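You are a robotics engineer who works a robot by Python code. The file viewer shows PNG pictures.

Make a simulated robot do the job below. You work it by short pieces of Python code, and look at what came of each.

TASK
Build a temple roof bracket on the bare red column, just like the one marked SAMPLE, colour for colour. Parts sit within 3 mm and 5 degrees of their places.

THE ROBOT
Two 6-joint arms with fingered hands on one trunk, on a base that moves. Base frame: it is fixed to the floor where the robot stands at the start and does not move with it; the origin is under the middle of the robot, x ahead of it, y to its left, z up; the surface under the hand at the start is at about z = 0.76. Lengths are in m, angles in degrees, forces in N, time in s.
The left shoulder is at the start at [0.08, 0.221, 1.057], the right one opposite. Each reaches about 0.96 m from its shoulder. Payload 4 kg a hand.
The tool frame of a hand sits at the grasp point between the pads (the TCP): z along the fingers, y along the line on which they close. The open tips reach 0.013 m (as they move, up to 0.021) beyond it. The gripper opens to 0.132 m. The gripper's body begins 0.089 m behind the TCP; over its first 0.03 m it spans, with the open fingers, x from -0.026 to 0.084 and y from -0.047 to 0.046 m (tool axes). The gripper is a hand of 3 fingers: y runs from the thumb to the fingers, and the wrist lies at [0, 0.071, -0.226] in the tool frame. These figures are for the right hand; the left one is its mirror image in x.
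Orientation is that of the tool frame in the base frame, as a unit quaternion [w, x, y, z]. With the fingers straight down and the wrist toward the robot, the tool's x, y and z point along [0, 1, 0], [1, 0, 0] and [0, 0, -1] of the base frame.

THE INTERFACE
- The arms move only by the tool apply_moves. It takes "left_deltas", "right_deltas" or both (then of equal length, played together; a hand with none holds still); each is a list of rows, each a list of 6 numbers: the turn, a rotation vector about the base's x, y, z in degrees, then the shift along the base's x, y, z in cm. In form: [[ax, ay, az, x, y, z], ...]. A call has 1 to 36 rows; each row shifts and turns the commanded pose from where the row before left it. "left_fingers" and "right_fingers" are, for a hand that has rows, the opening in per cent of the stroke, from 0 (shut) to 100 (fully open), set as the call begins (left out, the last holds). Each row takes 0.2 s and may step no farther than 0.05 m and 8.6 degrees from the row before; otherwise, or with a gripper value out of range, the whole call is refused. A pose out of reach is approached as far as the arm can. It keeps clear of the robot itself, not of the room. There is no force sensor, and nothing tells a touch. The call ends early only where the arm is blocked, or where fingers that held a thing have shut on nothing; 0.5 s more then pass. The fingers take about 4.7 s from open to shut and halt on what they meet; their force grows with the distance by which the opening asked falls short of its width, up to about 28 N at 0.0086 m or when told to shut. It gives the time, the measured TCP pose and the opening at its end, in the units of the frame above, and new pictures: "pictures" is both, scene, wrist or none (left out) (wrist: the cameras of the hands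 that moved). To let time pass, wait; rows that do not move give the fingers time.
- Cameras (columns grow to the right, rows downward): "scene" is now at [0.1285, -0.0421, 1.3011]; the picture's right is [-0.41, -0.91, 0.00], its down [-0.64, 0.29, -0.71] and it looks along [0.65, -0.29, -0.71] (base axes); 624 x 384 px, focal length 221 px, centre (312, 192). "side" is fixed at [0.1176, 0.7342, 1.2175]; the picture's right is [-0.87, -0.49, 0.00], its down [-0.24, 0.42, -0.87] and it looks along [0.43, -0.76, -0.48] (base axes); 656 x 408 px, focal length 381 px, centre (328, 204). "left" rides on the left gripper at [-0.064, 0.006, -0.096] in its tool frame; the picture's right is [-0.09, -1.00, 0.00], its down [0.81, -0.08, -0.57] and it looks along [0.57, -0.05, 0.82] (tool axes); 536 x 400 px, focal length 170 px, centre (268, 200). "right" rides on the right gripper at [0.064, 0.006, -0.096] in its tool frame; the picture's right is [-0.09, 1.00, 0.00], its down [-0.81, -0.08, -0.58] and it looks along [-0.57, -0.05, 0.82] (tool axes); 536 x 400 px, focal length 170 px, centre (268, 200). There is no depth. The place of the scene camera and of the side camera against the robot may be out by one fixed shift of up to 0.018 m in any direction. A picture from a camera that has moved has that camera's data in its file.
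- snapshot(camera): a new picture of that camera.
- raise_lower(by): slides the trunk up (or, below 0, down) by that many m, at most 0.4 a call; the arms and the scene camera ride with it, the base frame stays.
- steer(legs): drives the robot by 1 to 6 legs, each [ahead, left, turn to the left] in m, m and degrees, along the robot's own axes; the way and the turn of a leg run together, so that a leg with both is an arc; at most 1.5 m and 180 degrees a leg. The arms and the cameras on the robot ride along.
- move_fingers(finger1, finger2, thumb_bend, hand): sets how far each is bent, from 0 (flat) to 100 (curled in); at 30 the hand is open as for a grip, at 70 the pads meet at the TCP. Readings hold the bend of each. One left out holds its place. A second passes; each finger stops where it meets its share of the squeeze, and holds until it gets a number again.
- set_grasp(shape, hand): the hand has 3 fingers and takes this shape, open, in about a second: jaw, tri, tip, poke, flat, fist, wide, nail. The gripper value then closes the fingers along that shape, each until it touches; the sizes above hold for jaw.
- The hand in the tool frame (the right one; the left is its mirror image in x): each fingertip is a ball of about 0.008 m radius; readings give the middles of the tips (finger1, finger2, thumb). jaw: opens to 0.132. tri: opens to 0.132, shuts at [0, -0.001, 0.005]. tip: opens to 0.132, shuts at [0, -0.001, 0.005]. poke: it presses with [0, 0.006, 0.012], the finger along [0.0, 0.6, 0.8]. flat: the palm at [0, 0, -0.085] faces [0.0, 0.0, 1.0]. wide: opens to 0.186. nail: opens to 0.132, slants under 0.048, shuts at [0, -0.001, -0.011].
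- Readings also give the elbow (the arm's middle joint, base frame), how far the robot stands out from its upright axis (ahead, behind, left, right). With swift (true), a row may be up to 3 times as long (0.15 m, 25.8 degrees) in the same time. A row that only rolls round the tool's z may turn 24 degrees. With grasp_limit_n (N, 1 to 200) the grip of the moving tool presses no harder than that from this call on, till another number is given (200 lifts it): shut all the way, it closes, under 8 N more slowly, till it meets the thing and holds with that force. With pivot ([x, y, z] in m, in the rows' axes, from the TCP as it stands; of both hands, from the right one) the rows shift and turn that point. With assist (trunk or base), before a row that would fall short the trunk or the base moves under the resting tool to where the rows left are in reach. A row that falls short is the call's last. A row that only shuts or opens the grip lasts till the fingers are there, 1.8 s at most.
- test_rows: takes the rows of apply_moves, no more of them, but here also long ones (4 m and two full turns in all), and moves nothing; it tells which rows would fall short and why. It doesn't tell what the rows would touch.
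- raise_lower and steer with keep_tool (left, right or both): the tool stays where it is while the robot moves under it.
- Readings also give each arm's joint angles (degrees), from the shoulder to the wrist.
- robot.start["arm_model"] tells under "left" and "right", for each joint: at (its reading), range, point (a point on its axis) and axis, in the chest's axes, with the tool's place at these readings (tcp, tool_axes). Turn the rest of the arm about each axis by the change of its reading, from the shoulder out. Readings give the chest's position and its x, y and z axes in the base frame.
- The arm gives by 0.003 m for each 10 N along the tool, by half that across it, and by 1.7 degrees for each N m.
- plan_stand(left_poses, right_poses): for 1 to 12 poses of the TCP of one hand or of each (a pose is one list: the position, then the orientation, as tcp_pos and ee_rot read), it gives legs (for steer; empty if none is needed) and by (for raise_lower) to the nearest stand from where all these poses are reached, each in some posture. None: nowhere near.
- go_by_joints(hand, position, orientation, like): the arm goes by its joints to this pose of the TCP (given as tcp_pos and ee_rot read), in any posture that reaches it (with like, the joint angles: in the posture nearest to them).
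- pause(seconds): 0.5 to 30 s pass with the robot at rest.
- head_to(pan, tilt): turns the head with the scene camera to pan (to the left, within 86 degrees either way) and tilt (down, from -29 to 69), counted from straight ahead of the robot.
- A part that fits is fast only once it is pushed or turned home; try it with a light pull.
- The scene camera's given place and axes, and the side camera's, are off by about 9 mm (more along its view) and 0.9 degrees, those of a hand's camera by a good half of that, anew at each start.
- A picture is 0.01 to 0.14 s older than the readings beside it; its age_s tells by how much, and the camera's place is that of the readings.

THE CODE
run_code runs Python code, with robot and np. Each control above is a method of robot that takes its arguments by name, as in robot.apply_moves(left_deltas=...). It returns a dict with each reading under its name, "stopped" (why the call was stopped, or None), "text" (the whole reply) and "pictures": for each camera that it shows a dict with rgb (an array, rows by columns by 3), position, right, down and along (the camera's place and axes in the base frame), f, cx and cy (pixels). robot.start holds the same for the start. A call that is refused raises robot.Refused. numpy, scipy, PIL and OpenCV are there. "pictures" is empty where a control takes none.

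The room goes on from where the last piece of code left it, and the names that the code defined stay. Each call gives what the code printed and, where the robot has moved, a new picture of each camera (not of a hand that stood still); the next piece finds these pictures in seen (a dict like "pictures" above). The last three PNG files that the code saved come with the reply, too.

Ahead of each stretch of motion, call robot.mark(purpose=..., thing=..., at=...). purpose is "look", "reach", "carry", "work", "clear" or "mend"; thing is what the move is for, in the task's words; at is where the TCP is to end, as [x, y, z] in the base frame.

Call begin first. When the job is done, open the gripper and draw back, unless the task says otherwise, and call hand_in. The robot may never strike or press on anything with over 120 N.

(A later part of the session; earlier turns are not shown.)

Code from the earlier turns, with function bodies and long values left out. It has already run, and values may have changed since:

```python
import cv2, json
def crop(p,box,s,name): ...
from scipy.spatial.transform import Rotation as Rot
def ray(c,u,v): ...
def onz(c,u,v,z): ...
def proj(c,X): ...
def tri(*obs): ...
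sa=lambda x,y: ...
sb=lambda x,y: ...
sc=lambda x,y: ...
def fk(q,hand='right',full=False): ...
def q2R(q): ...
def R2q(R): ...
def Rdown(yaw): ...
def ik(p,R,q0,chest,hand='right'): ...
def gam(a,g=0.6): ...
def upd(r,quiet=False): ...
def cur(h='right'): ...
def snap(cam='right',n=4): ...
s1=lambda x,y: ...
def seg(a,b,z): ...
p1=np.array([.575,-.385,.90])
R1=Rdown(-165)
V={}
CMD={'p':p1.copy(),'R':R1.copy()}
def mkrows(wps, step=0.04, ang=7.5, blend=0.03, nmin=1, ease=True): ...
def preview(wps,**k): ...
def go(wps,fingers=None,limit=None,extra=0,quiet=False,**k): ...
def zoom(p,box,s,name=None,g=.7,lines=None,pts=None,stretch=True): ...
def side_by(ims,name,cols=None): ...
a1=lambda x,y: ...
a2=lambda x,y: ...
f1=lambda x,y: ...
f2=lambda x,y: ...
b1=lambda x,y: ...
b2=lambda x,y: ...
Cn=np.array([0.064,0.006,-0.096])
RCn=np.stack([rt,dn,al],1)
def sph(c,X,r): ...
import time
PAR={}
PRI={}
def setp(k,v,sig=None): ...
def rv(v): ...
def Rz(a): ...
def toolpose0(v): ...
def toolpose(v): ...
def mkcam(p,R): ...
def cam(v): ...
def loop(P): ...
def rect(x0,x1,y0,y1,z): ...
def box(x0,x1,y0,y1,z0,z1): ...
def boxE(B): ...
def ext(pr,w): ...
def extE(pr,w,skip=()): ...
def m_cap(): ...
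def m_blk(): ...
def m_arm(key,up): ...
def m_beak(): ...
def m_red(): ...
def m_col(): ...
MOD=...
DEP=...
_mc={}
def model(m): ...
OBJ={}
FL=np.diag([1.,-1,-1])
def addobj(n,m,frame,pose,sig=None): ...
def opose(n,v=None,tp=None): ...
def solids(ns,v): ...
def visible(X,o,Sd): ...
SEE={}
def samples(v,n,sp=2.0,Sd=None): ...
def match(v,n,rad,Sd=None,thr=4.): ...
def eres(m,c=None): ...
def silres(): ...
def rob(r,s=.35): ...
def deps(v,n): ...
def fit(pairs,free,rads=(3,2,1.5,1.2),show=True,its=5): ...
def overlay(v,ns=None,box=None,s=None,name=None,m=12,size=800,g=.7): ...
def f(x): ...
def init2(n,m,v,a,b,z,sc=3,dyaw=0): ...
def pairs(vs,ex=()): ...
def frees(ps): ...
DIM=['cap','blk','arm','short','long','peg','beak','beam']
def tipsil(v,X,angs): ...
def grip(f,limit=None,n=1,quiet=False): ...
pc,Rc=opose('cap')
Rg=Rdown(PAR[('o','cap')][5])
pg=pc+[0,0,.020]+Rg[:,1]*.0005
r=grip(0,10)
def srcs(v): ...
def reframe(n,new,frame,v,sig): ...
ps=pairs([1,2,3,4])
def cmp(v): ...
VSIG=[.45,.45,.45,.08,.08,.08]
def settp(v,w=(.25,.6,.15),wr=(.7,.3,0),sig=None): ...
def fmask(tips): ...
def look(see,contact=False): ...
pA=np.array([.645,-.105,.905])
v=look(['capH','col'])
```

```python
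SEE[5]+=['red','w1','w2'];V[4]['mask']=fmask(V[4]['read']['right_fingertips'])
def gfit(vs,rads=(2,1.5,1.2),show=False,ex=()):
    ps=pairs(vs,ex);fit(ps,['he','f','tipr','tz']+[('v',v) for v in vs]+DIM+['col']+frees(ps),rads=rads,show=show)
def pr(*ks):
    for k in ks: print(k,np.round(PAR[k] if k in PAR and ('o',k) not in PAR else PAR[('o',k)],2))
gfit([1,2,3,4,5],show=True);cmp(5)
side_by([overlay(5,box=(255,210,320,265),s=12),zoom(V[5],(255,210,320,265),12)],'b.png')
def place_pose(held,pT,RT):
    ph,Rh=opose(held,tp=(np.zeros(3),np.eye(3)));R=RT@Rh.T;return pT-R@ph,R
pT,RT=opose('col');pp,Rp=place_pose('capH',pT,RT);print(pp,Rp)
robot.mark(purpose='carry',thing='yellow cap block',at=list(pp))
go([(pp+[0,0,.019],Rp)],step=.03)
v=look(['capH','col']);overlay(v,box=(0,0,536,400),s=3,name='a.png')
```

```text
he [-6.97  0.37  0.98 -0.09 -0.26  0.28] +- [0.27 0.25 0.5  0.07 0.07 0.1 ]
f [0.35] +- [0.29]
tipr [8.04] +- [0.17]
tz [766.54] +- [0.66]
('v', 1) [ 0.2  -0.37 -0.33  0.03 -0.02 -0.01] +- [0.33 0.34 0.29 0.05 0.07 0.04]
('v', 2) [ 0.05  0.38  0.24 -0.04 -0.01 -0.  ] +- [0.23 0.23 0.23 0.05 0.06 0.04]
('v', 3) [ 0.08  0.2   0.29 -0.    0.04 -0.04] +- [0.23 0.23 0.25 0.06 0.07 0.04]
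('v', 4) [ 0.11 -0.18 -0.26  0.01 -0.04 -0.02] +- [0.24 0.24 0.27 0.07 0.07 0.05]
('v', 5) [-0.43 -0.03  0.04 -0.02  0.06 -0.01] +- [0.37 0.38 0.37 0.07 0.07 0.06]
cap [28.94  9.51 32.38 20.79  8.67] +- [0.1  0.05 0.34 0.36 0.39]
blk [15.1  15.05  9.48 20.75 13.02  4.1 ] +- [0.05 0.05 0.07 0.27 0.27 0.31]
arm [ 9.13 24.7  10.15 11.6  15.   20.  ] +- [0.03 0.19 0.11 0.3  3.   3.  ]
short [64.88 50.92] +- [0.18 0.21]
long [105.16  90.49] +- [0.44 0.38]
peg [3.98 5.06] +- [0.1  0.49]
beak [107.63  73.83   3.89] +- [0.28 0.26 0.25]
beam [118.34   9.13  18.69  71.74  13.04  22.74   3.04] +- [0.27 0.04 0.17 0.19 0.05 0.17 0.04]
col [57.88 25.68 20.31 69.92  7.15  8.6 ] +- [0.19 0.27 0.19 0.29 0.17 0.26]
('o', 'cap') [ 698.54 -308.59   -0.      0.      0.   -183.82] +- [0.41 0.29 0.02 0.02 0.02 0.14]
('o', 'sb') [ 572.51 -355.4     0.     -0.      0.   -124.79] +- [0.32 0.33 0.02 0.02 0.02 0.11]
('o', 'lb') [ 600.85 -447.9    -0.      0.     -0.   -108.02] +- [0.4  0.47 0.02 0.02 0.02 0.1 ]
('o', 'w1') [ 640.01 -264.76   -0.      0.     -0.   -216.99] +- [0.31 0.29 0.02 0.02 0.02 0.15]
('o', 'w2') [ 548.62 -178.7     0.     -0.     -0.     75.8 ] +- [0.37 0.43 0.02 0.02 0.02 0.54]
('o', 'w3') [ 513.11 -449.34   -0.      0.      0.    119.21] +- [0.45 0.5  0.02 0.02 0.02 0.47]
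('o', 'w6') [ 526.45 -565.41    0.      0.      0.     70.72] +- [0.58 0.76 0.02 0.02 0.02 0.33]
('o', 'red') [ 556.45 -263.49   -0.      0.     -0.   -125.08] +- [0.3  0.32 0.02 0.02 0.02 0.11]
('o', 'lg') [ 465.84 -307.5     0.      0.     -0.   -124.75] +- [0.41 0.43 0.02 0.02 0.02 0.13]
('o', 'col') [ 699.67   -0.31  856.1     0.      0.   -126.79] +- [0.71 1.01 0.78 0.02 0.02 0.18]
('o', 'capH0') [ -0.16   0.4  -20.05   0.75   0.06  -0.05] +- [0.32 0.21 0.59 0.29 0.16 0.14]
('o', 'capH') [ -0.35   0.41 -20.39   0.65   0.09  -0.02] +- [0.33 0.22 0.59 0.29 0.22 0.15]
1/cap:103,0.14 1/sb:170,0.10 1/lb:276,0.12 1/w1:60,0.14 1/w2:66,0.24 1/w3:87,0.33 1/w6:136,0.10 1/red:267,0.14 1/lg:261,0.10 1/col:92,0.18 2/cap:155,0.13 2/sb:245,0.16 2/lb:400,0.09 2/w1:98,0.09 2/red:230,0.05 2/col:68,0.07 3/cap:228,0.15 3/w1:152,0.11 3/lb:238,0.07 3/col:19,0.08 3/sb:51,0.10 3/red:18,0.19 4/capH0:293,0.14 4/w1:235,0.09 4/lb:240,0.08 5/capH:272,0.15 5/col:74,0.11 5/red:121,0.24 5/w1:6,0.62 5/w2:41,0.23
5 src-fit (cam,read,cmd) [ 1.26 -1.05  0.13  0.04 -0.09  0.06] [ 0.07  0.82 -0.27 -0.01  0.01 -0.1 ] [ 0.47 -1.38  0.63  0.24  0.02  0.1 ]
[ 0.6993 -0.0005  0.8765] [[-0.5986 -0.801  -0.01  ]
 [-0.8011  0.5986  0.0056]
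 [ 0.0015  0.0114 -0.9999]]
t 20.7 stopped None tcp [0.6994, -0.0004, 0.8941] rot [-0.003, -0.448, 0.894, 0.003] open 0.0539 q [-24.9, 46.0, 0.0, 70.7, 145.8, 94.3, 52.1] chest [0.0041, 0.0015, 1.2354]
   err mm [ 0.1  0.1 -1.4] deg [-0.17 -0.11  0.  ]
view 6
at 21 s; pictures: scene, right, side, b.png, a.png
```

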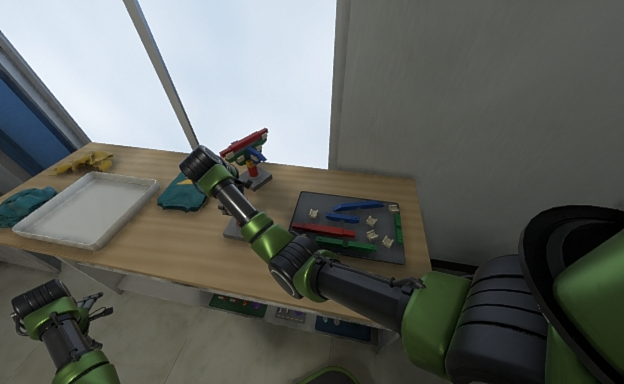

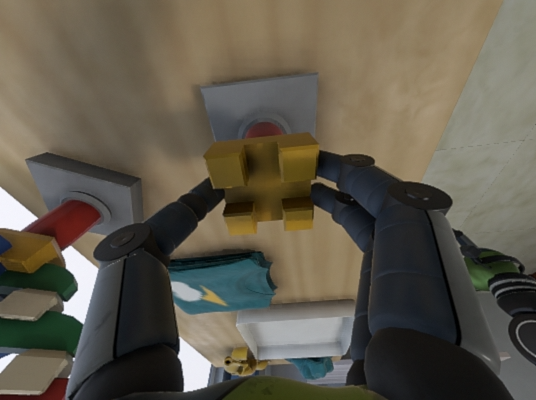

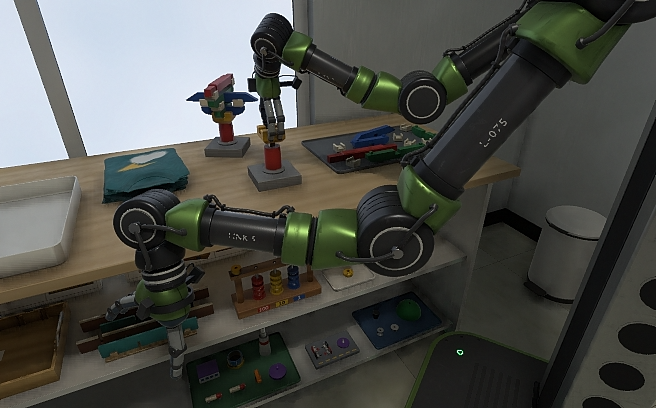

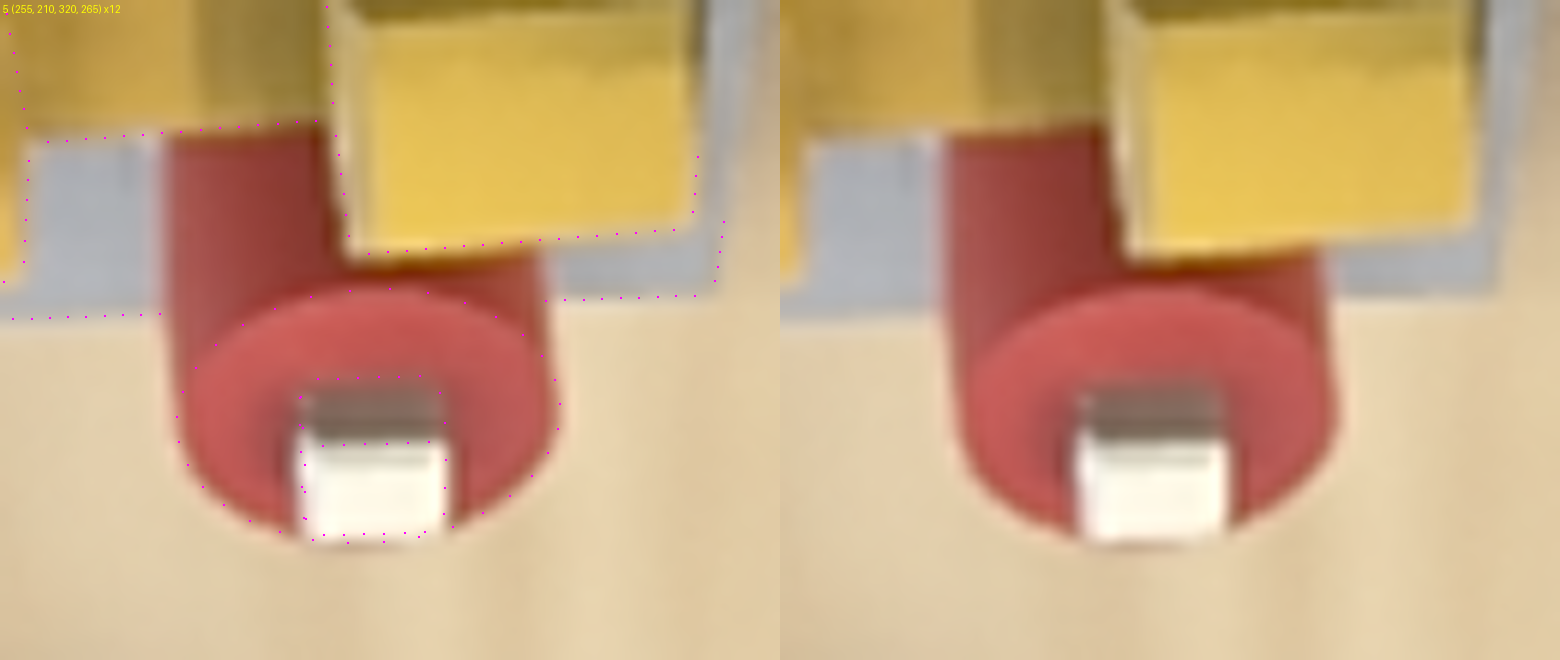

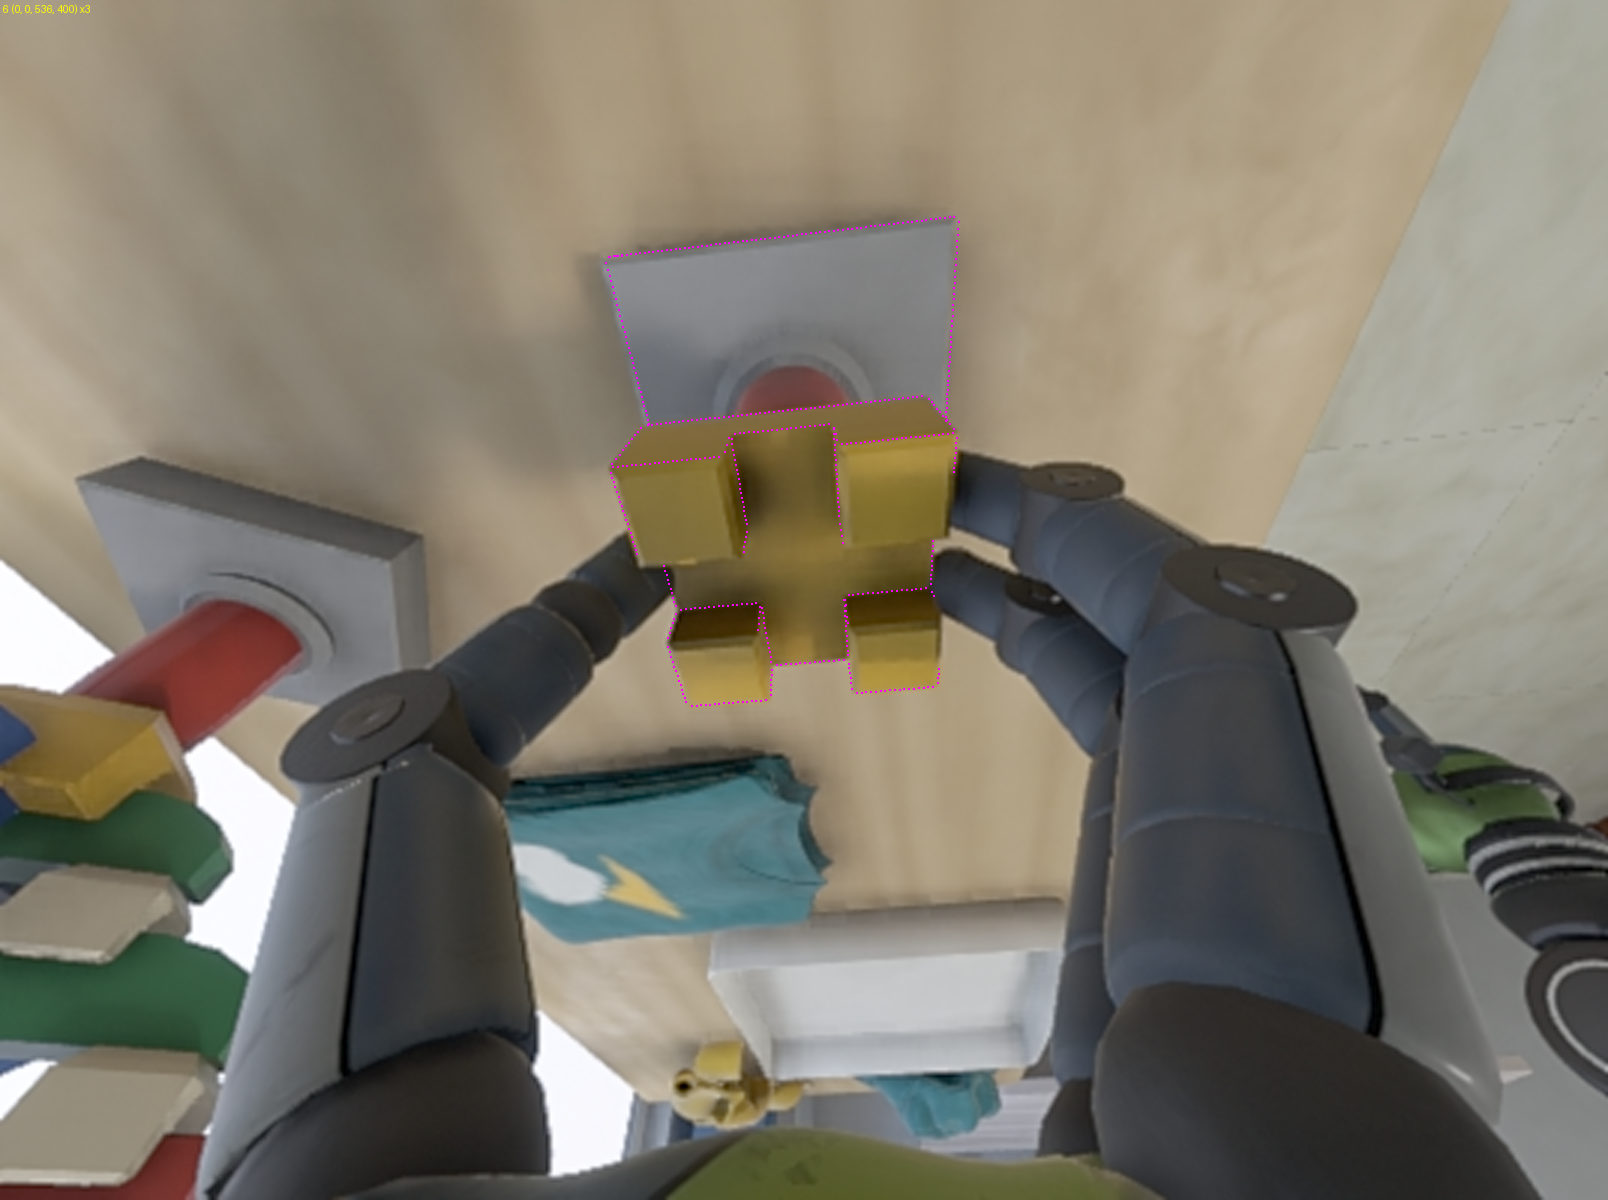

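```python
def m_col():
    a,hp,r,H,pw,ph=PAR['col'];r2,h2=PAR['ring'];B=box(-a,a,-a,a,-H-hp,-H);Pg=box(-pw,pw,-pw,pw,0,ph)
    t=np.linspace(0,2*np.pi,32,endpoint=False);C=lambda r,z:[(r*np.cos(x),r*np.sin(x),z) for x in t]
    return boxE(B)+boxE(Pg)+loop(C(r,0))+loop(C(r,-H+h2))+loop(C(r2,-H+h2)),[B,Pg,C(r,0)+C(r,-H),C(r2,-H+h2)+C(r2,-H)]
MOD['col']=m_col;DEP['col']=['col','ring'];setp('ring',[29,3],2);DIM.append('ring')
c=cam(6);A=onz(c,78/3,480/3,.786);B=onz(c,390/3,562/3,.786);d=(A-B);L=np.linalg.norm(d);d/=L;nn=np.array([-d[1],d[0],0]);C=(A+B)/2+nn*.058;print(A,B,L,C)
addobj('S','col','world',[C[0]*1000,C[1]*1000,856,0,0,np.degrees(np.arctan2(d[1],d[0]))],[30,30,30,.02,.02,30])
def layout(z=(20.8,45.5,58.5,83.2,96.2)):
    a=PAR['short'][1];b=PAR['long'][1]
    return dict(cap=('cap',0,0,0,0),sg=('sg',0,0,z[0],0),sb=('sb',0,0,z[0],90),b1=('blk',a,0,z[1],0),b2=('blk',-a,0,z[1],0),b3=('blk',0,a,z[1],90),b4=('blk',0,-a,z[1],90),
      lg=('lg',0,0,z[2],0),lb=('lb',0,0,z[2],90),b5=('blk',b,0,z[3],0),b6=('blk',-b,0,z[3],0),red=('red',0,0,z[4],0))
for k,(m,x,y,z,a) in layout().items(): addobj('S'+k,m,'S',[x,y,z,0,0,a],[.05,.05,2,.02,.02,.05])
SAM=['S']+['S'+k for k in layout()]
SEE[6]=['capH','col']+SAM
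fit([(6,n) for n in SAM],[('o','S')],rads=(4,3,2,1.5))
for v in (1,2,5): SEE[v]+=SAM
t0=time.time();gfit([1,2,3,4,5,6],show=True,rads=(2.5,1.5,1.2));print(time.time()-t0);cmp(6)
def rel(a,b,v):
    pa,Ra=opose(a,v);pb,Rb=opose(b,v);R=Rb.T@Ra;yaw=np.degrees(np.arctan2(R[1,0]-R[0,1],R[0,0]+R[1,1]));t=np.degrees(Rot.from_matrix(Rz(-yaw)@R).as_rotvec())
    return np.round(np.r_[Rb.T@(pa-pb)*1000,t[:2],yaw],2)
print('cap rel col',rel('capH','col',6))
overlay(6,box=(0,50,340,400),s=4,name='a.png')
```

```text
[ 0.9356 -0.182   0.786 ] [ 0.8815 -0.079   0.786 ] 0.11631732969794796 [ 0.9599 -0.1036  0.786 ]
('o', 'S') [ 955.34 -103.17  859.86    0.      0.02  -62.45] +- [0.17 0.09 0.09 0.02 0.02 0.12]
6/S:216,0.14 6/Scap:75,0.34 6/Ssg:28,0.53 6/Ssb:6,0.58 6/Sb2:45,1.21 6/Slg:13,0.23 6/Slb:5,0.79 6/Sb6:52,0.46 6/Sred:6,0.15
he [-6.98  0.6   1.1  -0.08 -0.28  0.44] +- [0.24 0.21 0.48 0.05 0.05 0.08]
f [0.11] +- [0.21]
tipr [8.02] +- [0.17]
tz [765.94] +- [0.59]
('v', 1) [-0.06 -0.46 -0.11  0.06 -0.01  0.01] +- [0.29 0.29 0.26 0.05 0.05 0.04]
('v', 2) [ 0.01  0.47  0.49 -0.11 -0.08  0.02] +- [0.22 0.22 0.21 0.05 0.05 0.04]
('v', 3) [ 0.31  0.27  0.31 -0.04  0.03 -0.03] +- [0.22 0.22 0.23 0.05 0.07 0.04]
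('v', 4) [ 0.35 -0.09 -0.46 -0.01 -0.04 -0.  ] +- [0.22 0.22 0.25 0.07 0.07 0.04]
('v', 5) [-0.16 -0.11  0.23 -0.04  0.05 -0.08] +- [0.27 0.28 0.27 0.06 0.05 0.05]
('v', 6) [-0.44 -0.08 -0.48  0.02  0.14 -0.04] +- [0.35 0.33 0.3  0.06 0.06 0.06]
cap [29.03  9.55 32.74 21.13  9.05] +- [0.08 0.04 0.29 0.31 0.32]
blk [15.14 15.12  9.51 20.64 12.89  3.79] +- [0.04 0.04 0.06 0.24 0.24 0.25]
arm [ 9.15 25.17 10.17 12.04 15.   20.01] +- [0.02 0.11 0.1  0.26 3.   3.  ]
short [65.08 51.03] +- [0.13 0.19]
long [105.42  90.72] +- [0.41 0.36]
peg [3.99 5.01] +- [0.1  0.49]
beak [108.11  74.04   3.57] +- [0.2  0.22 0.17]
beam [118.42   9.12  18.98  71.97  13.06  23.     3.04] +- [0.19 0.04 0.16 0.14 0.05 0.16 0.04]
ring [30.55  5.36] +- [0.23 0.26]
col [58.   25.79 20.46 70.1   7.15  8.45] +- [0.1  0.16 0.16 0.21 0.17 0.25]
('o', 'cap') [ 698.87 -308.53    0.      0.      0.   -183.95] +- [0.35 0.28 0.02 0.02 0.02 0.12]
('o', 'sb') [ 572.39 -355.2     0.     -0.     -0.   -124.93] +- [0.31 0.3  0.02 0.02 0.02 0.09]
('o', 'lb') [ 600.49 -448.26   -0.      0.      0.   -108.16] +- [0.38 0.39 0.02 0.02 0.02 0.08]
('o', 'w1') [ 640.31 -264.3    -0.     -0.     -0.   -217.13] +- [0.28 0.26 0.02 0.02 0.02 0.13]
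('o', 'w2') [ 548.78 -177.18   -0.     -0.     -0.     76.38] +- [0.29 0.34 0.02 0.02 0.02 0.49]
('o', 'w3') [ 512.6  -449.48   -0.      0.      0.    119.11] +- [0.41 0.41 0.02 0.02 0.02 0.48]
('o', 'w6') [ 525.71 -566.08    0.      0.      0.     70.56] +- [0.52 0.57 0.02 0.02 0.02 0.32]
('o', 'red') [ 556.44 -263.11    0.     -0.      0.   -125.23] +- [0.27 0.29 0.02 0.02 0.02 0.08]
('o', 'lg') [ 465.56 -307.03    0.      0.     -0.   -124.86] +- [0.35 0.36 0.02 0.02 0.02 0.1 ]
('o', 'col') [ 700.01   -1.01  856.97    0.      0.   -126.8 ] +- [0.41 0.44 0.58 0.02 0.02 0.12]
('o', 'S') [ 955.88 -104.4   857.73    0.      0.    -62.53] +- [0.6  0.55 0.64 0.02 0.02 0.11]
('o', 'Scap') [-0.01  0.01  0.74 -0.   -0.   -0.01] +- [0.05 0.05 0.42 0.02 0.02 0.05]
('o', 'Ssg') [ 0.   -0.   22.55 -0.    0.    0.  ] +- [0.05 0.05 0.28 0.02 0.02 0.05]
('o', 'Ssb') [-0.   0.  22.3 -0.   0.  90. ] +- [0.05 0.05 0.33 0.02 0.02 0.05]
('o', 'Sb1') [50.91  0.   48.37 -0.   -0.   -0.  ] +- [0.05 0.05 0.39 0.02 0.02 0.05]
('o', 'Sb2') [-50.91  -0.    45.45   0.     0.     0.  ] +- [0.05 0.05 0.37 0.02 0.02 0.05]
('o', 'Sb3') [ 0.   50.92 45.5   0.    0.   90.  ] +- [0.05 0.05 2.   0.02 0.02 0.05]
('o', 'Sb4') [  0.01 -50.92  47.33   0.     0.    90.  ] +- [0.05 0.05 0.49 0.02 0.02 0.05]
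('o', 'Slg') [ 0.   -0.   62.06 -0.   -0.    0.  ] +- [0.05 0.05 0.29 0.02 0.02 0.05]
('o', 'Slb') [ 0.01 -0.   62.24  0.   -0.   90.02] +- [0.05 0.05 0.29 0.02 0.02 0.05]
('o', 'Sb5') [90.49  0.   83.2   0.    0.    0.  ] +- [0.05 0.05 2.   0.02 0.02 0.05]
('o', 'Sb6') [-90.49   0.    84.78  -0.    -0.     0.  ] +- [0.05 0.05 0.4  0.02 0.02 0.05]
('o', 'Sred') [-0.01  0.   97.67 -0.    0.   -0.  ] +- [0.05 0.05 0.37 0.02 0.02 0.05]
('o', 'capH0') [ -0.26   0.34 -20.63   0.71   0.04  -0.19] +- [0.28 0.21 0.54 0.28 0.15 0.13]
('o', 'capH') [ -0.41   0.36 -20.96   0.61   0.04  -0.1 ] +- [0.28 0.2  0.54 0.2  0.14 0.11]
1/cap:103,0.15 1/sb:169,0.12 1/lb:275,0.12 1/w1:59,0.20 1/w2:67,0.23 1/w3:85,0.33 1/w6:135,0.10 1/red:266,0.14 1/lg:258,0.09 1/col:98,0.14 1/S:66,0.16 1/Scap:6,0.32 1/Ssg:5,0.19 1/Sb1:8,0.35 1/Slg:5,0.35 2/cap:155,0.15 2/sb:246,0.16 2/lb:399,0.11 2/w1:98,0.09 2/red:229,0.07 2/col:68,0.10 2/Scap:7,0.23 2/Ssg:17,0.13 2/Sb4:16,0.45 2/Slb:16,0.61 3/cap:229,0.15 3/w1:151,0.12 3/lb:237,0.07 3/col:18,0.14 3/sb:51,0.08 3/red:26,0.34 4/capH0:293,0.14 4/w1:234,0.08 4/lb:239,0.10 5/capH:272,0.15 5/col:76,0.17 5/red:128,0.31 5/w1:24,0.18 5/w2:53,0.20 5/S:52,0.19 5/Scap:10,0.33 5/Ssg:7,0.18 5/Ssb:8,1.12 5/Sb1:19,0.53 5/Sb4:6,0.36 5/Slg:49,0.16 5/Slb:106,0.24 5/Sred:3,0.30 6/capH:278,0.15 6/col:130,0.16 6/S:220,0.13 6/Scap:74,0.15 6/Ssg:40,0.22 6/Ssb:7,0.63 6/Sb2:47,0.64 6/Slg:14,0.25 6/Slb:6,0.10 6/Sb6:52,0.26 6/Sred:6,0.32
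3.5691375732421875
6 src-fit (cam,read,cmd) [ 0.39  0.84  0.81 -0.03 -0.12  0.09] [ 0.47 -0.16  0.09  0.01 -0.17 -0.09] [ 0.41 -0.23  1.49  0.18 -0.06 -0.09]
cap rel col [-0.29 -1.18 16.07  0.02 -0.22  0.02]
at 21 s; pictures: a.png
```

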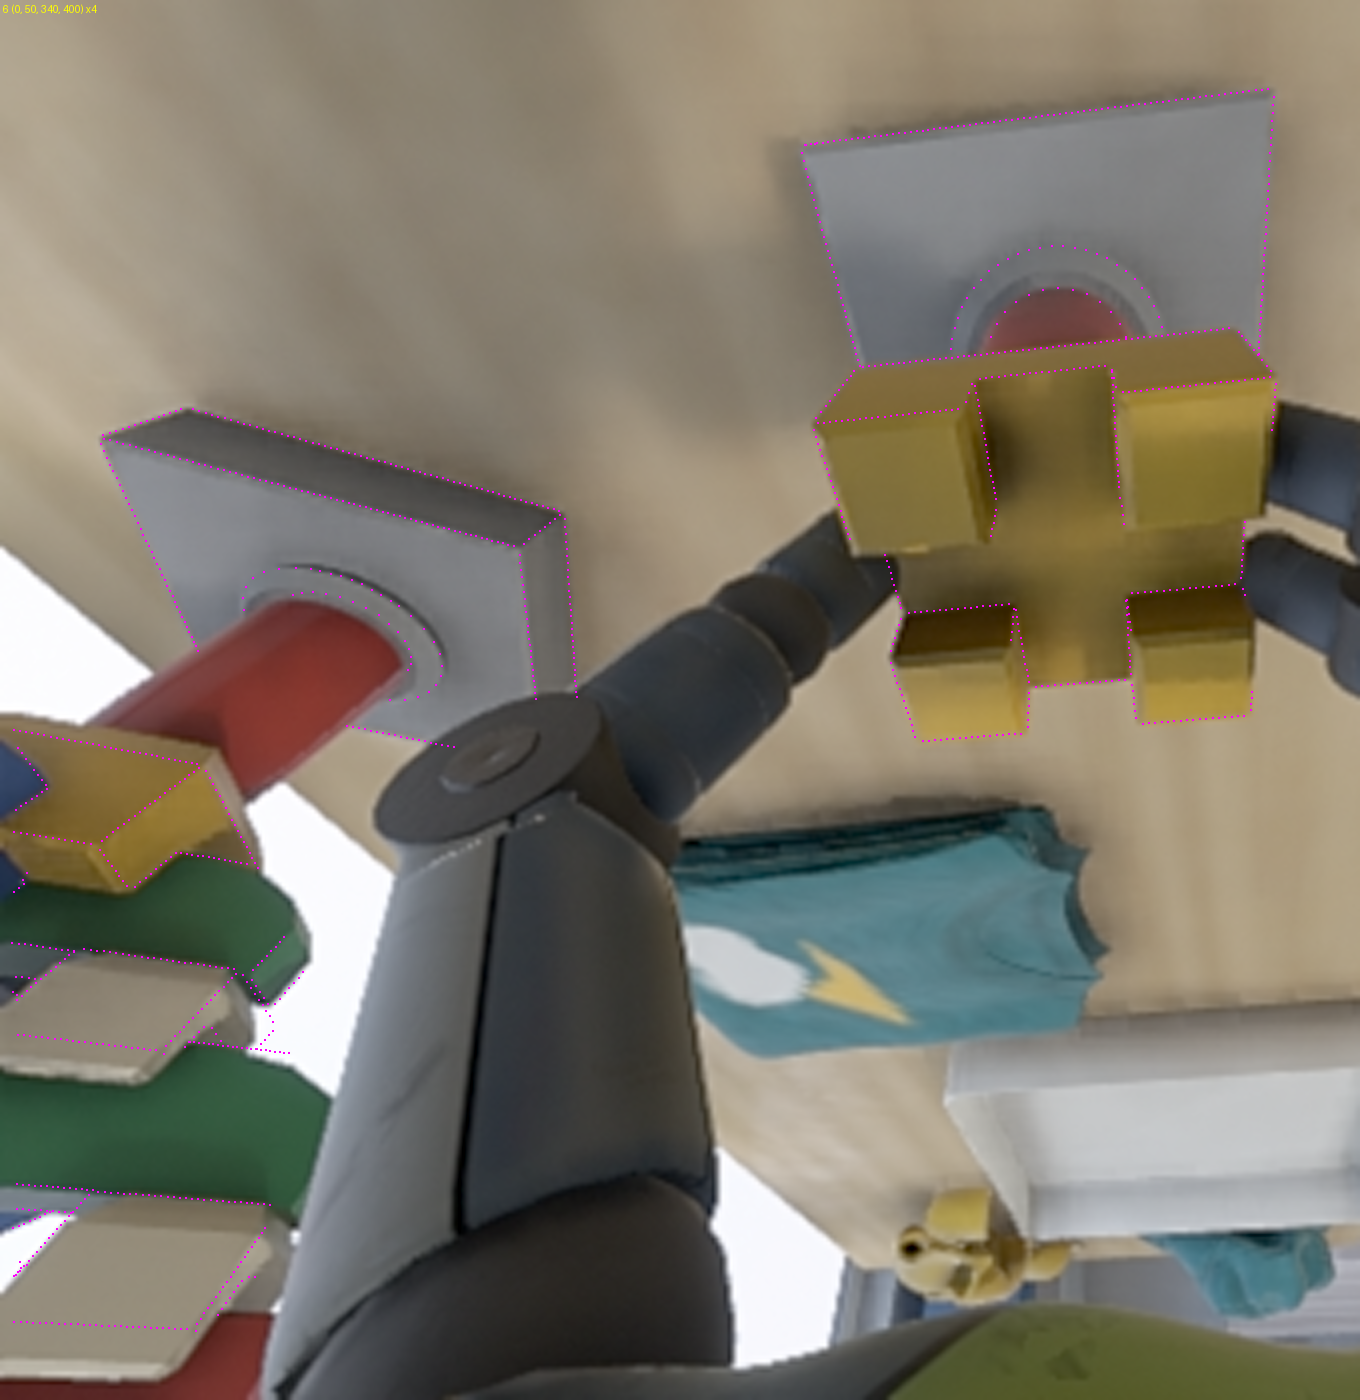

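```python
setp('ring',[30,3],1);PAR['cap'][:]=[29,9.55,34,22,10];PAR['blk'][:]=[15.1,15.1,9.5,22,14,5];PAR['arm'][:4]=[9.1,26,10.1,13];PAR['tz'][:]=764.9;PAR['beam'][:]=[118,9.1,20,72,13,24,3];PAR['beak'][2]=4.5
for k,(m,x,y,z,a) in layout((22,48,62,88,102)).items(): addobj('S'+k,m,'S',[x,y,z,0,0,a],[.3,.3,1,.02,.02,.05])
PRI['f']=(np.zeros(1),np.array([.2]))
gfit([1,2,3,4,5,6],show=True,rads=(1.5,1.2,1.2));cmp(6)
print('cap rel col',rel('capH','col',6))
overlay(6,box=(0,50,340,400),s=4,name='a.png');overlay(5,box=(120,0,340,100),s=7,name='b.png')
```

```text
he [-7.02  0.62  1.25 -0.09 -0.31  0.47] +- [0.24 0.2  0.47 0.05 0.05 0.08]
f [-0.04] +- [0.15]
tipr [8.02] +- [0.17]
tz [765.73] +- [0.6]
('v', 1) [-0.05 -0.38 -0.36  0.08 -0.02  0.02] +- [0.3  0.3  0.26 0.05 0.05 0.04]
('v', 2) [ 0.14  0.51  0.11 -0.06 -0.03 -0.  ] +- [0.22 0.22 0.21 0.05 0.05 0.04]
('v', 3) [ 0.28  0.23  0.19 -0.03  0.02 -0.05] +- [0.22 0.22 0.23 0.05 0.07 0.04]
('v', 4) [ 0.32 -0.23 -0.27 -0.01 -0.03 -0.05] +- [0.22 0.22 0.25 0.07 0.07 0.04]
('v', 5) [-0.33 -0.39  0.61 -0.02  0.02 -0.03] +- [0.27 0.28 0.26 0.06 0.05 0.05]
('v', 6) [-0.36  0.26 -0.31 -0.02  0.11 -0.  ] +- [0.35 0.35 0.29 0.06 0.06 0.06]
cap [28.99  9.53 32.98 21.38  9.32] +- [0.08 0.04 0.28 0.29 0.31]
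blk [15.11 15.09  9.51 21.1  13.33  4.36] +- [0.04 0.04 0.06 0.21 0.22 0.21]
arm [ 9.13 25.24 10.15 12.14 15.   20.  ] +- [0.02 0.11 0.1  0.26 3.   3.  ]
short [65.09 51.11] +- [0.14 0.19]
long [105.4  90.7] +- [0.41 0.36]
peg [3.98 4.99] +- [0.1  0.48]
beak [107.79  73.92   4.98] +- [0.21 0.21 0.15]
beam [117.79   9.15  18.77  72.17  13.11  22.93   3.04] +- [0.2  0.04 0.17 0.17 0.05 0.16 0.04]
ring [30.51  2.18] +- [0.3  0.32]
col [58.16 25.8  20.5  70.17  7.18  8.48] +- [0.1  0.15 0.15 0.21 0.17 0.25]
('o', 'cap') [ 698.8  -308.51    0.      0.      0.   -184.  ] +- [0.36 0.28 0.02 0.02 0.02 0.13]
('o', 'sb') [ 572.47 -355.09    0.     -0.01    0.   -124.97] +- [0.31 0.3  0.02 0.02 0.02 0.09]
('o', 'lb') [ 600.63 -447.53   -0.      0.     -0.   -108.19] +- [0.38 0.4  0.02 0.02 0.02 0.08]
('o', 'w1') [ 640.38 -264.4     0.     -0.     -0.   -217.19] +- [0.28 0.26 0.02 0.02 0.02 0.13]
('o', 'w2') [ 548.85 -177.26   -0.     -0.     -0.     76.44] +- [0.29 0.34 0.02 0.02 0.02 0.47]
('o', 'w3') [ 512.69 -449.14   -0.      0.      0.    119.09] +- [0.41 0.43 0.02 0.02 0.02 0.47]
('o', 'w6') [ 525.69 -565.39    0.      0.      0.     70.52] +- [0.52 0.6  0.02 0.02 0.02 0.32]
('o', 'red') [ 556.46 -263.12    0.     -0.     -0.   -125.25] +- [0.28 0.29 0.02 0.02 0.02 0.08]
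('o', 'lg') [ 465.73 -306.91    0.      0.     -0.   -124.85] +- [0.35 0.36 0.02 0.02 0.02 0.1 ]
('o', 'col') [ 700.33   -0.61  856.88    0.      0.   -126.82] +- [0.42 0.46 0.58 0.02 0.02 0.12]
('o', 'S') [ 956.79 -104.39  857.63    0.     -0.    -62.66] +- [0.63 0.56 0.61 0.02 0.02 0.11]
('o', 'Scap') [-0.08  0.13  0.45  0.   -0.   -0.  ] +- [0.17 0.22 0.37 0.02 0.02 0.05]
('o', 'Ssg') [ 0.03  0.07 22.47 -0.    0.   -0.  ] +- [0.2  0.26 0.24 0.02 0.02 0.05]
('o', 'Ssb') [ 0.   -0.   22.18  0.   -0.   90.  ] +- [0.27 0.29 0.3  0.02 0.02 0.05]
('o', 'Sb1') [50.73  0.13 48.28 -0.   -0.   -0.  ] +- [0.24 0.28 0.33 0.02 0.02 0.05]
('o', 'Sb2') [-50.6   -0.28  48.6    0.     0.     0.  ] +- [0.2  0.26 0.29 0.02 0.02 0.05]
('o', 'Sb3') [ 0.   51.03 48.    0.    0.   90.  ] +- [0.3  0.3  1.   0.02 0.02 0.05]
('o', 'Sb4') [  0.15 -51.02  47.4    0.    -0.    90.  ] +- [0.2  0.29 0.4  0.02 0.02 0.05]
('o', 'Slg') [ 0.06 -0.04 62.53 -0.   -0.    0.  ] +- [0.28 0.29 0.24 0.02 0.02 0.05]
('o', 'Slb') [ 0.06 -0.07 62.77  0.    0.   90.  ] +- [0.18 0.25 0.25 0.02 0.02 0.05]
('o', 'Sb5') [90.72  0.   88.    0.    0.    0.  ] +- [0.3  0.3  1.   0.02 0.02 0.05]
('o', 'Sb6') [-90.6    0.05  88.67   0.     0.     0.  ] +- [0.2  0.28 0.31 0.02 0.02 0.05]
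('o', 'Sred') [ -0.     0.   102.54  -0.    -0.     0.  ] +- [0.3  0.3  0.27 0.02 0.02 0.05]
('o', 'capH0') [ -0.22   0.34 -20.79   0.73   0.06  -0.23] +- [0.29 0.21 0.55 0.28 0.15 0.13]
('o', 'capH') [ -0.36   0.34 -21.12   0.57   0.05  -0.12] +- [0.28 0.2  0.54 0.2  0.14 0.11]
1/cap:103,0.14 1/sb:169,0.12 1/lb:277,0.09 1/w1:60,0.19 1/w2:65,0.26 1/w3:85,0.33 1/w6:136,0.10 1/red:256,0.12 1/lg:260,0.10 1/col:95,0.16 1/S:72,0.20 1/Scap:5,0.30 1/Ssg:9,0.35 1/Sb1:9,0.16 1/Slg:5,0.27 2/cap:156,0.13 2/sb:247,0.16 2/lb:400,0.10 2/w1:98,0.09 2/red:217,0.07 2/col:68,0.10 2/Scap:7,0.10 2/Ssg:17,0.22 2/Sb4:14,0.27 2/Slb:19,0.24 3/cap:227,0.15 3/w1:152,0.10 3/lb:237,0.08 3/col:18,0.11 3/sb:52,0.08 3/red:26,0.24 4/capH0:292,0.14 4/w1:234,0.08 4/lb:218,0.06 5/capH:271,0.15 5/col:76,0.18 5/red:129,0.26 5/w1:24,0.14 5/w2:56,0.21 5/S:50,0.11 5/Scap:9,0.06 5/Ssg:7,0.15 5/Ssb:7,0.50 5/Sb1:20,0.42 5/Sb4:6,0.22 5/Slg:50,0.12 5/Slb:115,0.14 5/Sred:31,0.07 6/capH:279,0.15 6/col:130,0.14 6/S:217,0.10 6/Scap:74,0.13 6/Ssg:44,0.24 6/Ssb:7,0.50 6/Sb2:63,0.17 6/Slg:56,0.35 6/Slb:6,0.22 6/Sb6:78,0.15 6/Sred:5,0.31
6 src-fit (cam,read,cmd) [ 0.3   0.5   0.64  0.   -0.1   0.06] [ 0.39 -0.5  -0.08  0.04 -0.14 -0.12] [ 0.32 -0.56  1.32  0.21 -0.03 -0.12]
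cap rel col [-0.04 -1.34 16.18  0.02 -0.23  0.06]
at 21 s; pictures: a.png, b.png
```

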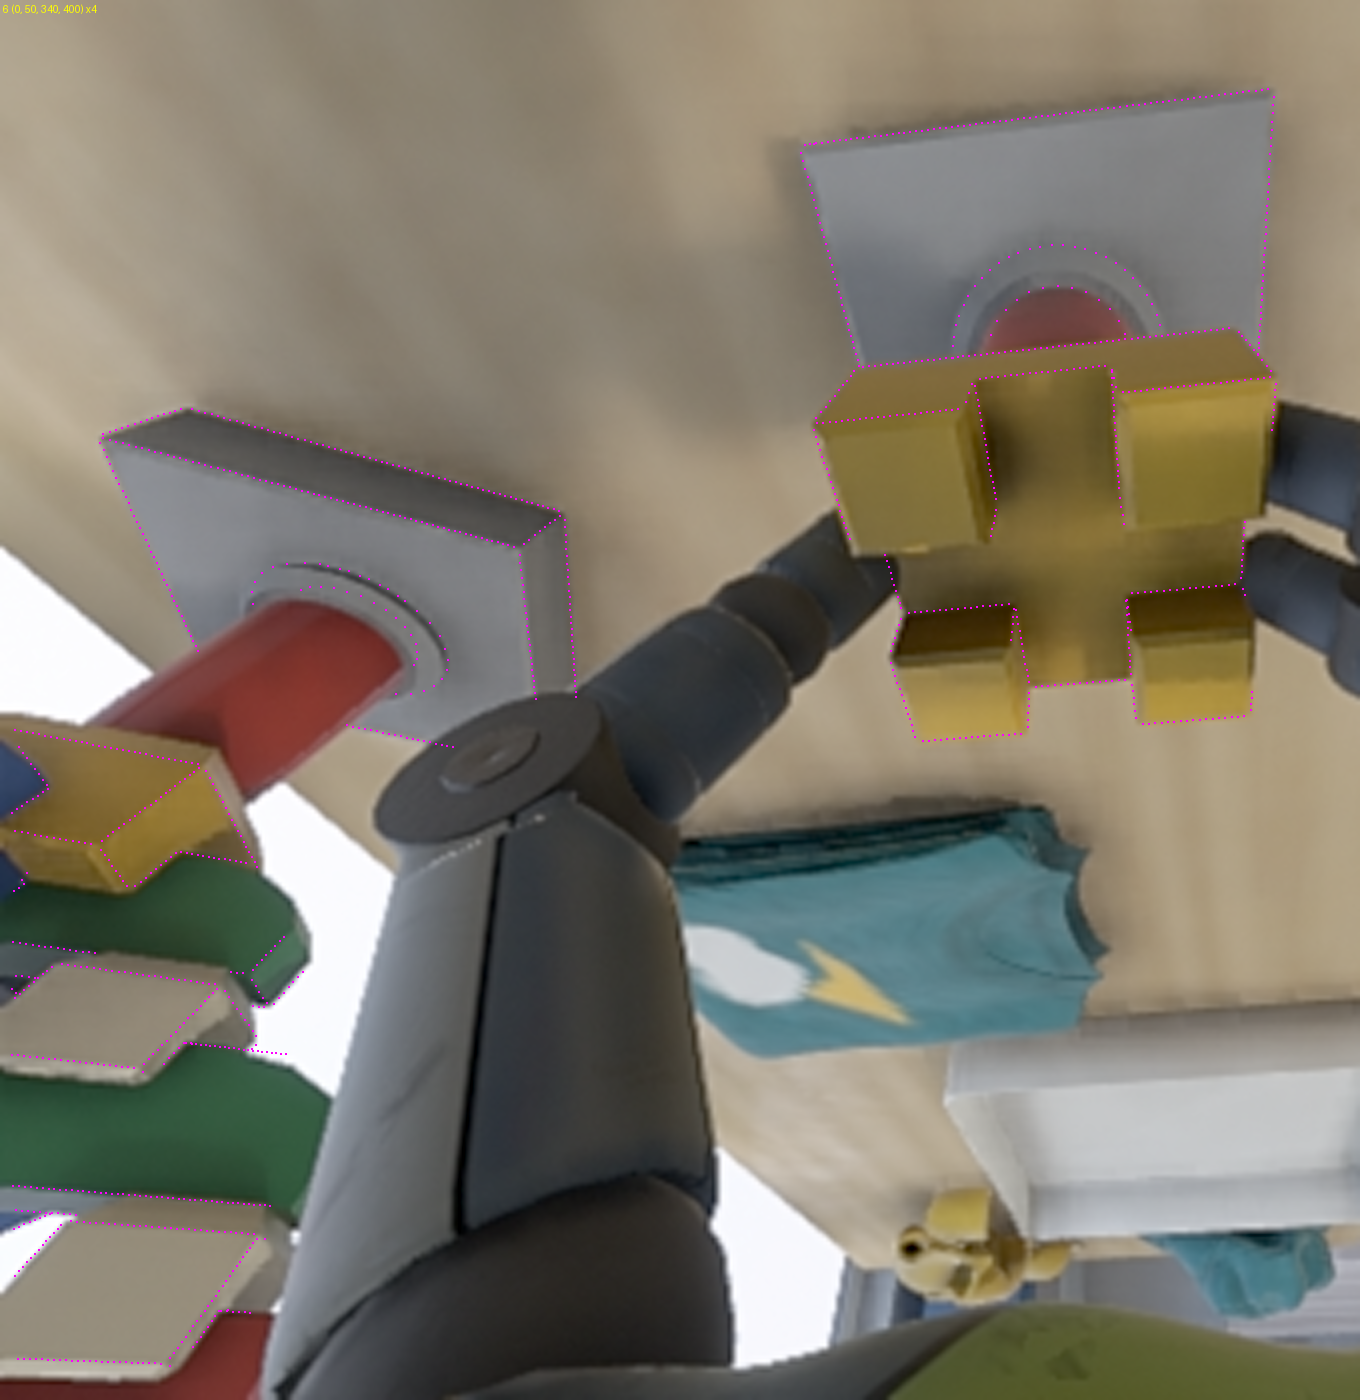

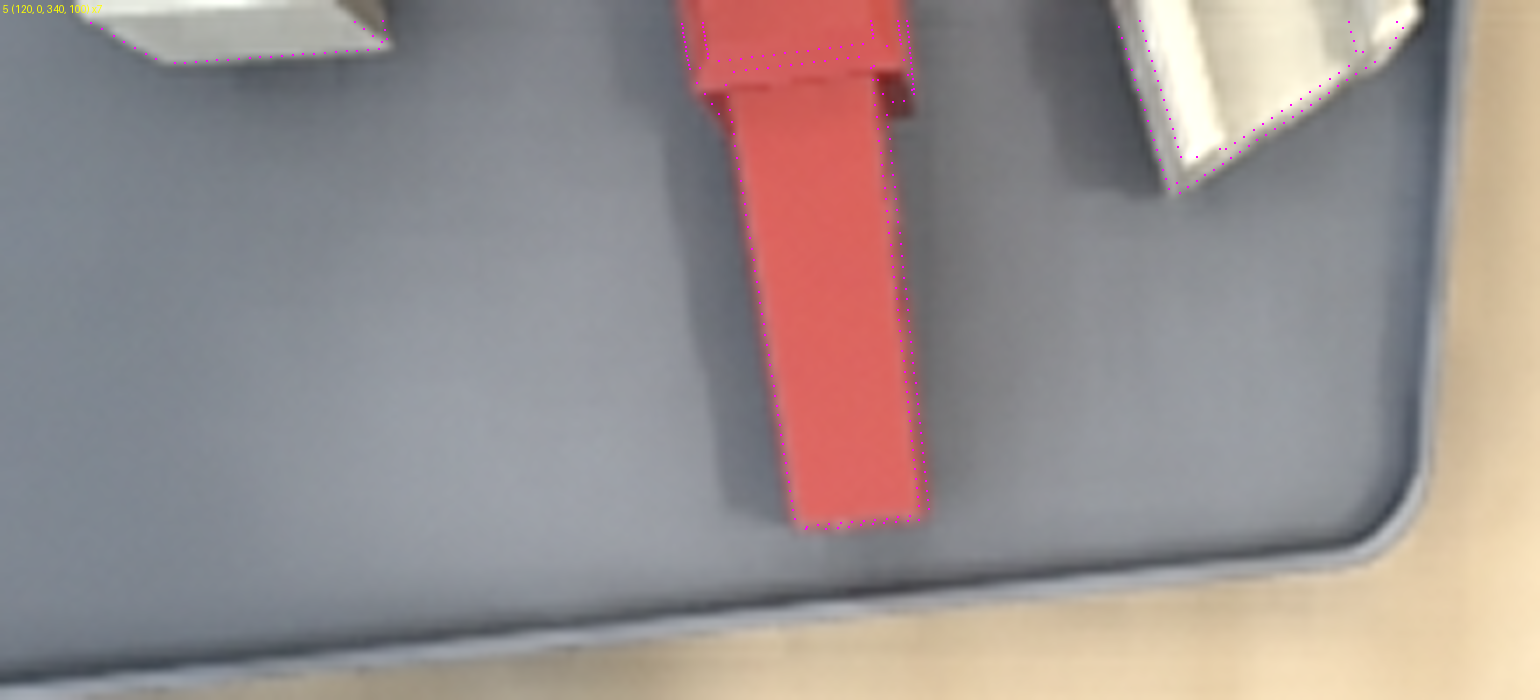

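```python
def proj(c,X):
    d=np.atleast_2d(X)-np.array(c['position']);z=d@np.array(c['along']);x=(d@np.array(c['right']))/z;y=(d@np.array(c['down']))/z
    k=1+c.get('k1',0)*np.minimum(x*x+y*y,5)
    return np.stack([c['cx']+c['f']*x*k,c['cy']+c['f']*y*k],-1)
def mkcam(p,R):
    h=PAR['he'];Rc=R@rv(h[3:6])@RCn;f=PAR['f']
    return dict(position=p+R@(Cn+h[:3]/1000),right=Rc[:,0],down=Rc[:,1],along=Rc[:,2],f=170.+f[0],cx=268.+f[2],cy=200.+f[3],k1=f[1]/100)
setp('f',[0,0,0,0],[2,2,2,2])
_arm=m_arm;_beak=m_beak
def lift0(ES):
    E,Sd=ES;zb=PAR['zb'][0];return [tuple((x,y,zb if z==0 else z) for x,y,z in e) for e in E],Sd
def m_red():
    L,w,H,L2,w2,H2,c=PAR['beam'];E=[];Sd=[];c2=PAR['zb'][1]
    for i in(-1,1):
        B=box(i*L2,i*L,-w,w,0,H);E+=boxE(B);Sd.append(B)
    B=box(-L2,L2,-w2,w2,0,H2-c);T=rect(-L2+c2,L2-c2,-w2+c,w2-c,H2)
    return E+boxE(B)+loop(T),Sd+[B+T]
def m_col():
    a,hp,r,H,pw,ph=PAR['col'];B=box(-a,a,-a,a,-H-hp,-H);Pg=box(-pw,pw,-pw,pw,0,ph)
    t=np.linspace(0,2*np.pi,32,endpoint=False);C=lambda r,z:[(r*np.cos(x),r*np.sin(x),z) for x in t]
    return boxE(B)+boxE(Pg)+loop(C(r,0))+loop(C(PAR['ring'][0],-H+PAR['ring'][1])),[B,Pg,C(r,0)+C(r-.5,-H)]
setp('ring',[20.4,5],1);setp('zb',[.7,3],1)
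MOD.update(sg=lambda:lift0(_arm('short',1)),sb=lambda:lift0(_arm('short',0)),lg=lambda:lift0(_arm('long',1)),lb=lambda:lift0(_beak()),red=lambda:lift0(m_red()),col=m_col);_mc.clear()
for k in('sg','sb','lg','lb','red'): DEP[k]=DEP[k]+['zb']
DIM.append('zb')
setp('cap',[29,9.55,33.6,22,10],[1,1,1,.05,1]);setp('blk',[15.1,15.1,9.5,21.8,14,5],[1,1,1,1,.05,1]);setp('arm',[9.1,26,10.1,13,15,20],[1,.05,1,1,3,3]);PAR['tz'][:]=765;setp('beam',[118,9.1,20,75,13,24,3],2)
gfit([1,2,3,4,5,6],show=False,rads=(2,1.5,1.2,1.2));pr('he','f','tz',*DIM);print('cap rel col',rel('capH','col',6));pr('col','capH')
for v in range(1,7):cmp(v)
overlay(5,box=(120,0,340,100),s=7,name='b.png');overlay(1,['red'],s=8,name='a.png')
```

```text
he [-7.04  0.64  1.23 -0.09 -0.28  0.46]
f [-0.09 -0.02  0.05 -0.1 ]
tz [765.08]
cap [ 698.85 -308.56    0.      0.      0.   -184.  ]
blk [15.12 15.11  9.5  21.73 14.    4.96]
arm [ 9.13 26.   10.14 12.95 15.   20.  ]
short [65.11 51.12]
long [105.42  90.7 ]
peg [3.98 4.94]
beak [107.86  73.97   5.69]
beam [118.02   9.14  19.78  74.21  13.09  23.88   3.05]
ring [21.05  5.56]
zb [1.01 1.72]
cap rel col [-0.1  -1.32 15.58  0.04 -0.21  0.08]
col [ 700.33   -0.52  856.77    0.      0.   -126.83]
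capH [ -0.42   0.36 -21.76   0.6    0.06  -0.12]
1 src-fit (cam,read,cmd) [ 0.44  0.39  1.12 -0.01  0.02 -0.01] [ 0.08  0.52 -0.1  -0.18 -0.02  0.01] [-0.62 -0.18  0.7   0.07 -0.22 -0.06]
2 src-fit (cam,read,cmd) [ 0.34 -0.59  0.69  0.01  0.03  0.01] [-0.68 -0.53 -0.14  0.16  0.02  0.02] [ 1.22 -0.03 -1.54  0.16  0.02  0.06]
3 src-fit (cam,read,cmd) [-0.13  0.05  0.01  0.04 -0.02  0.02] [-0.25 -0.33 -0.29 -0.   -0.02  0.13] [-0.65 -0.13 -0.39 -0.24 -0.24  0.14]
4 src-fit (cam,read,cmd) [1.37 0.7  0.69 0.02 0.03 0.06] [-1.03  0.23  0.18 -0.    0.04  0.05] [-0.26 -0.31 -0.2  -0.    0.04  0.01]
5 src-fit (cam,read,cmd) [ 1.15 -0.7  -0.39  0.02 -0.03  0.07] [-0.04  1.17 -0.8  -0.03  0.07 -0.09] [ 0.36 -1.03  0.1   0.22  0.08  0.11]
6 src-fit (cam,read,cmd) [ 0.3   0.41  0.7  -0.01 -0.1   0.04] [ 0.38 -0.59 -0.02  0.03 -0.14 -0.14] [ 0.32 -0.66  1.38  0.2  -0.03 -0.14]
at 21 s; pictures: b.png, a.png
```

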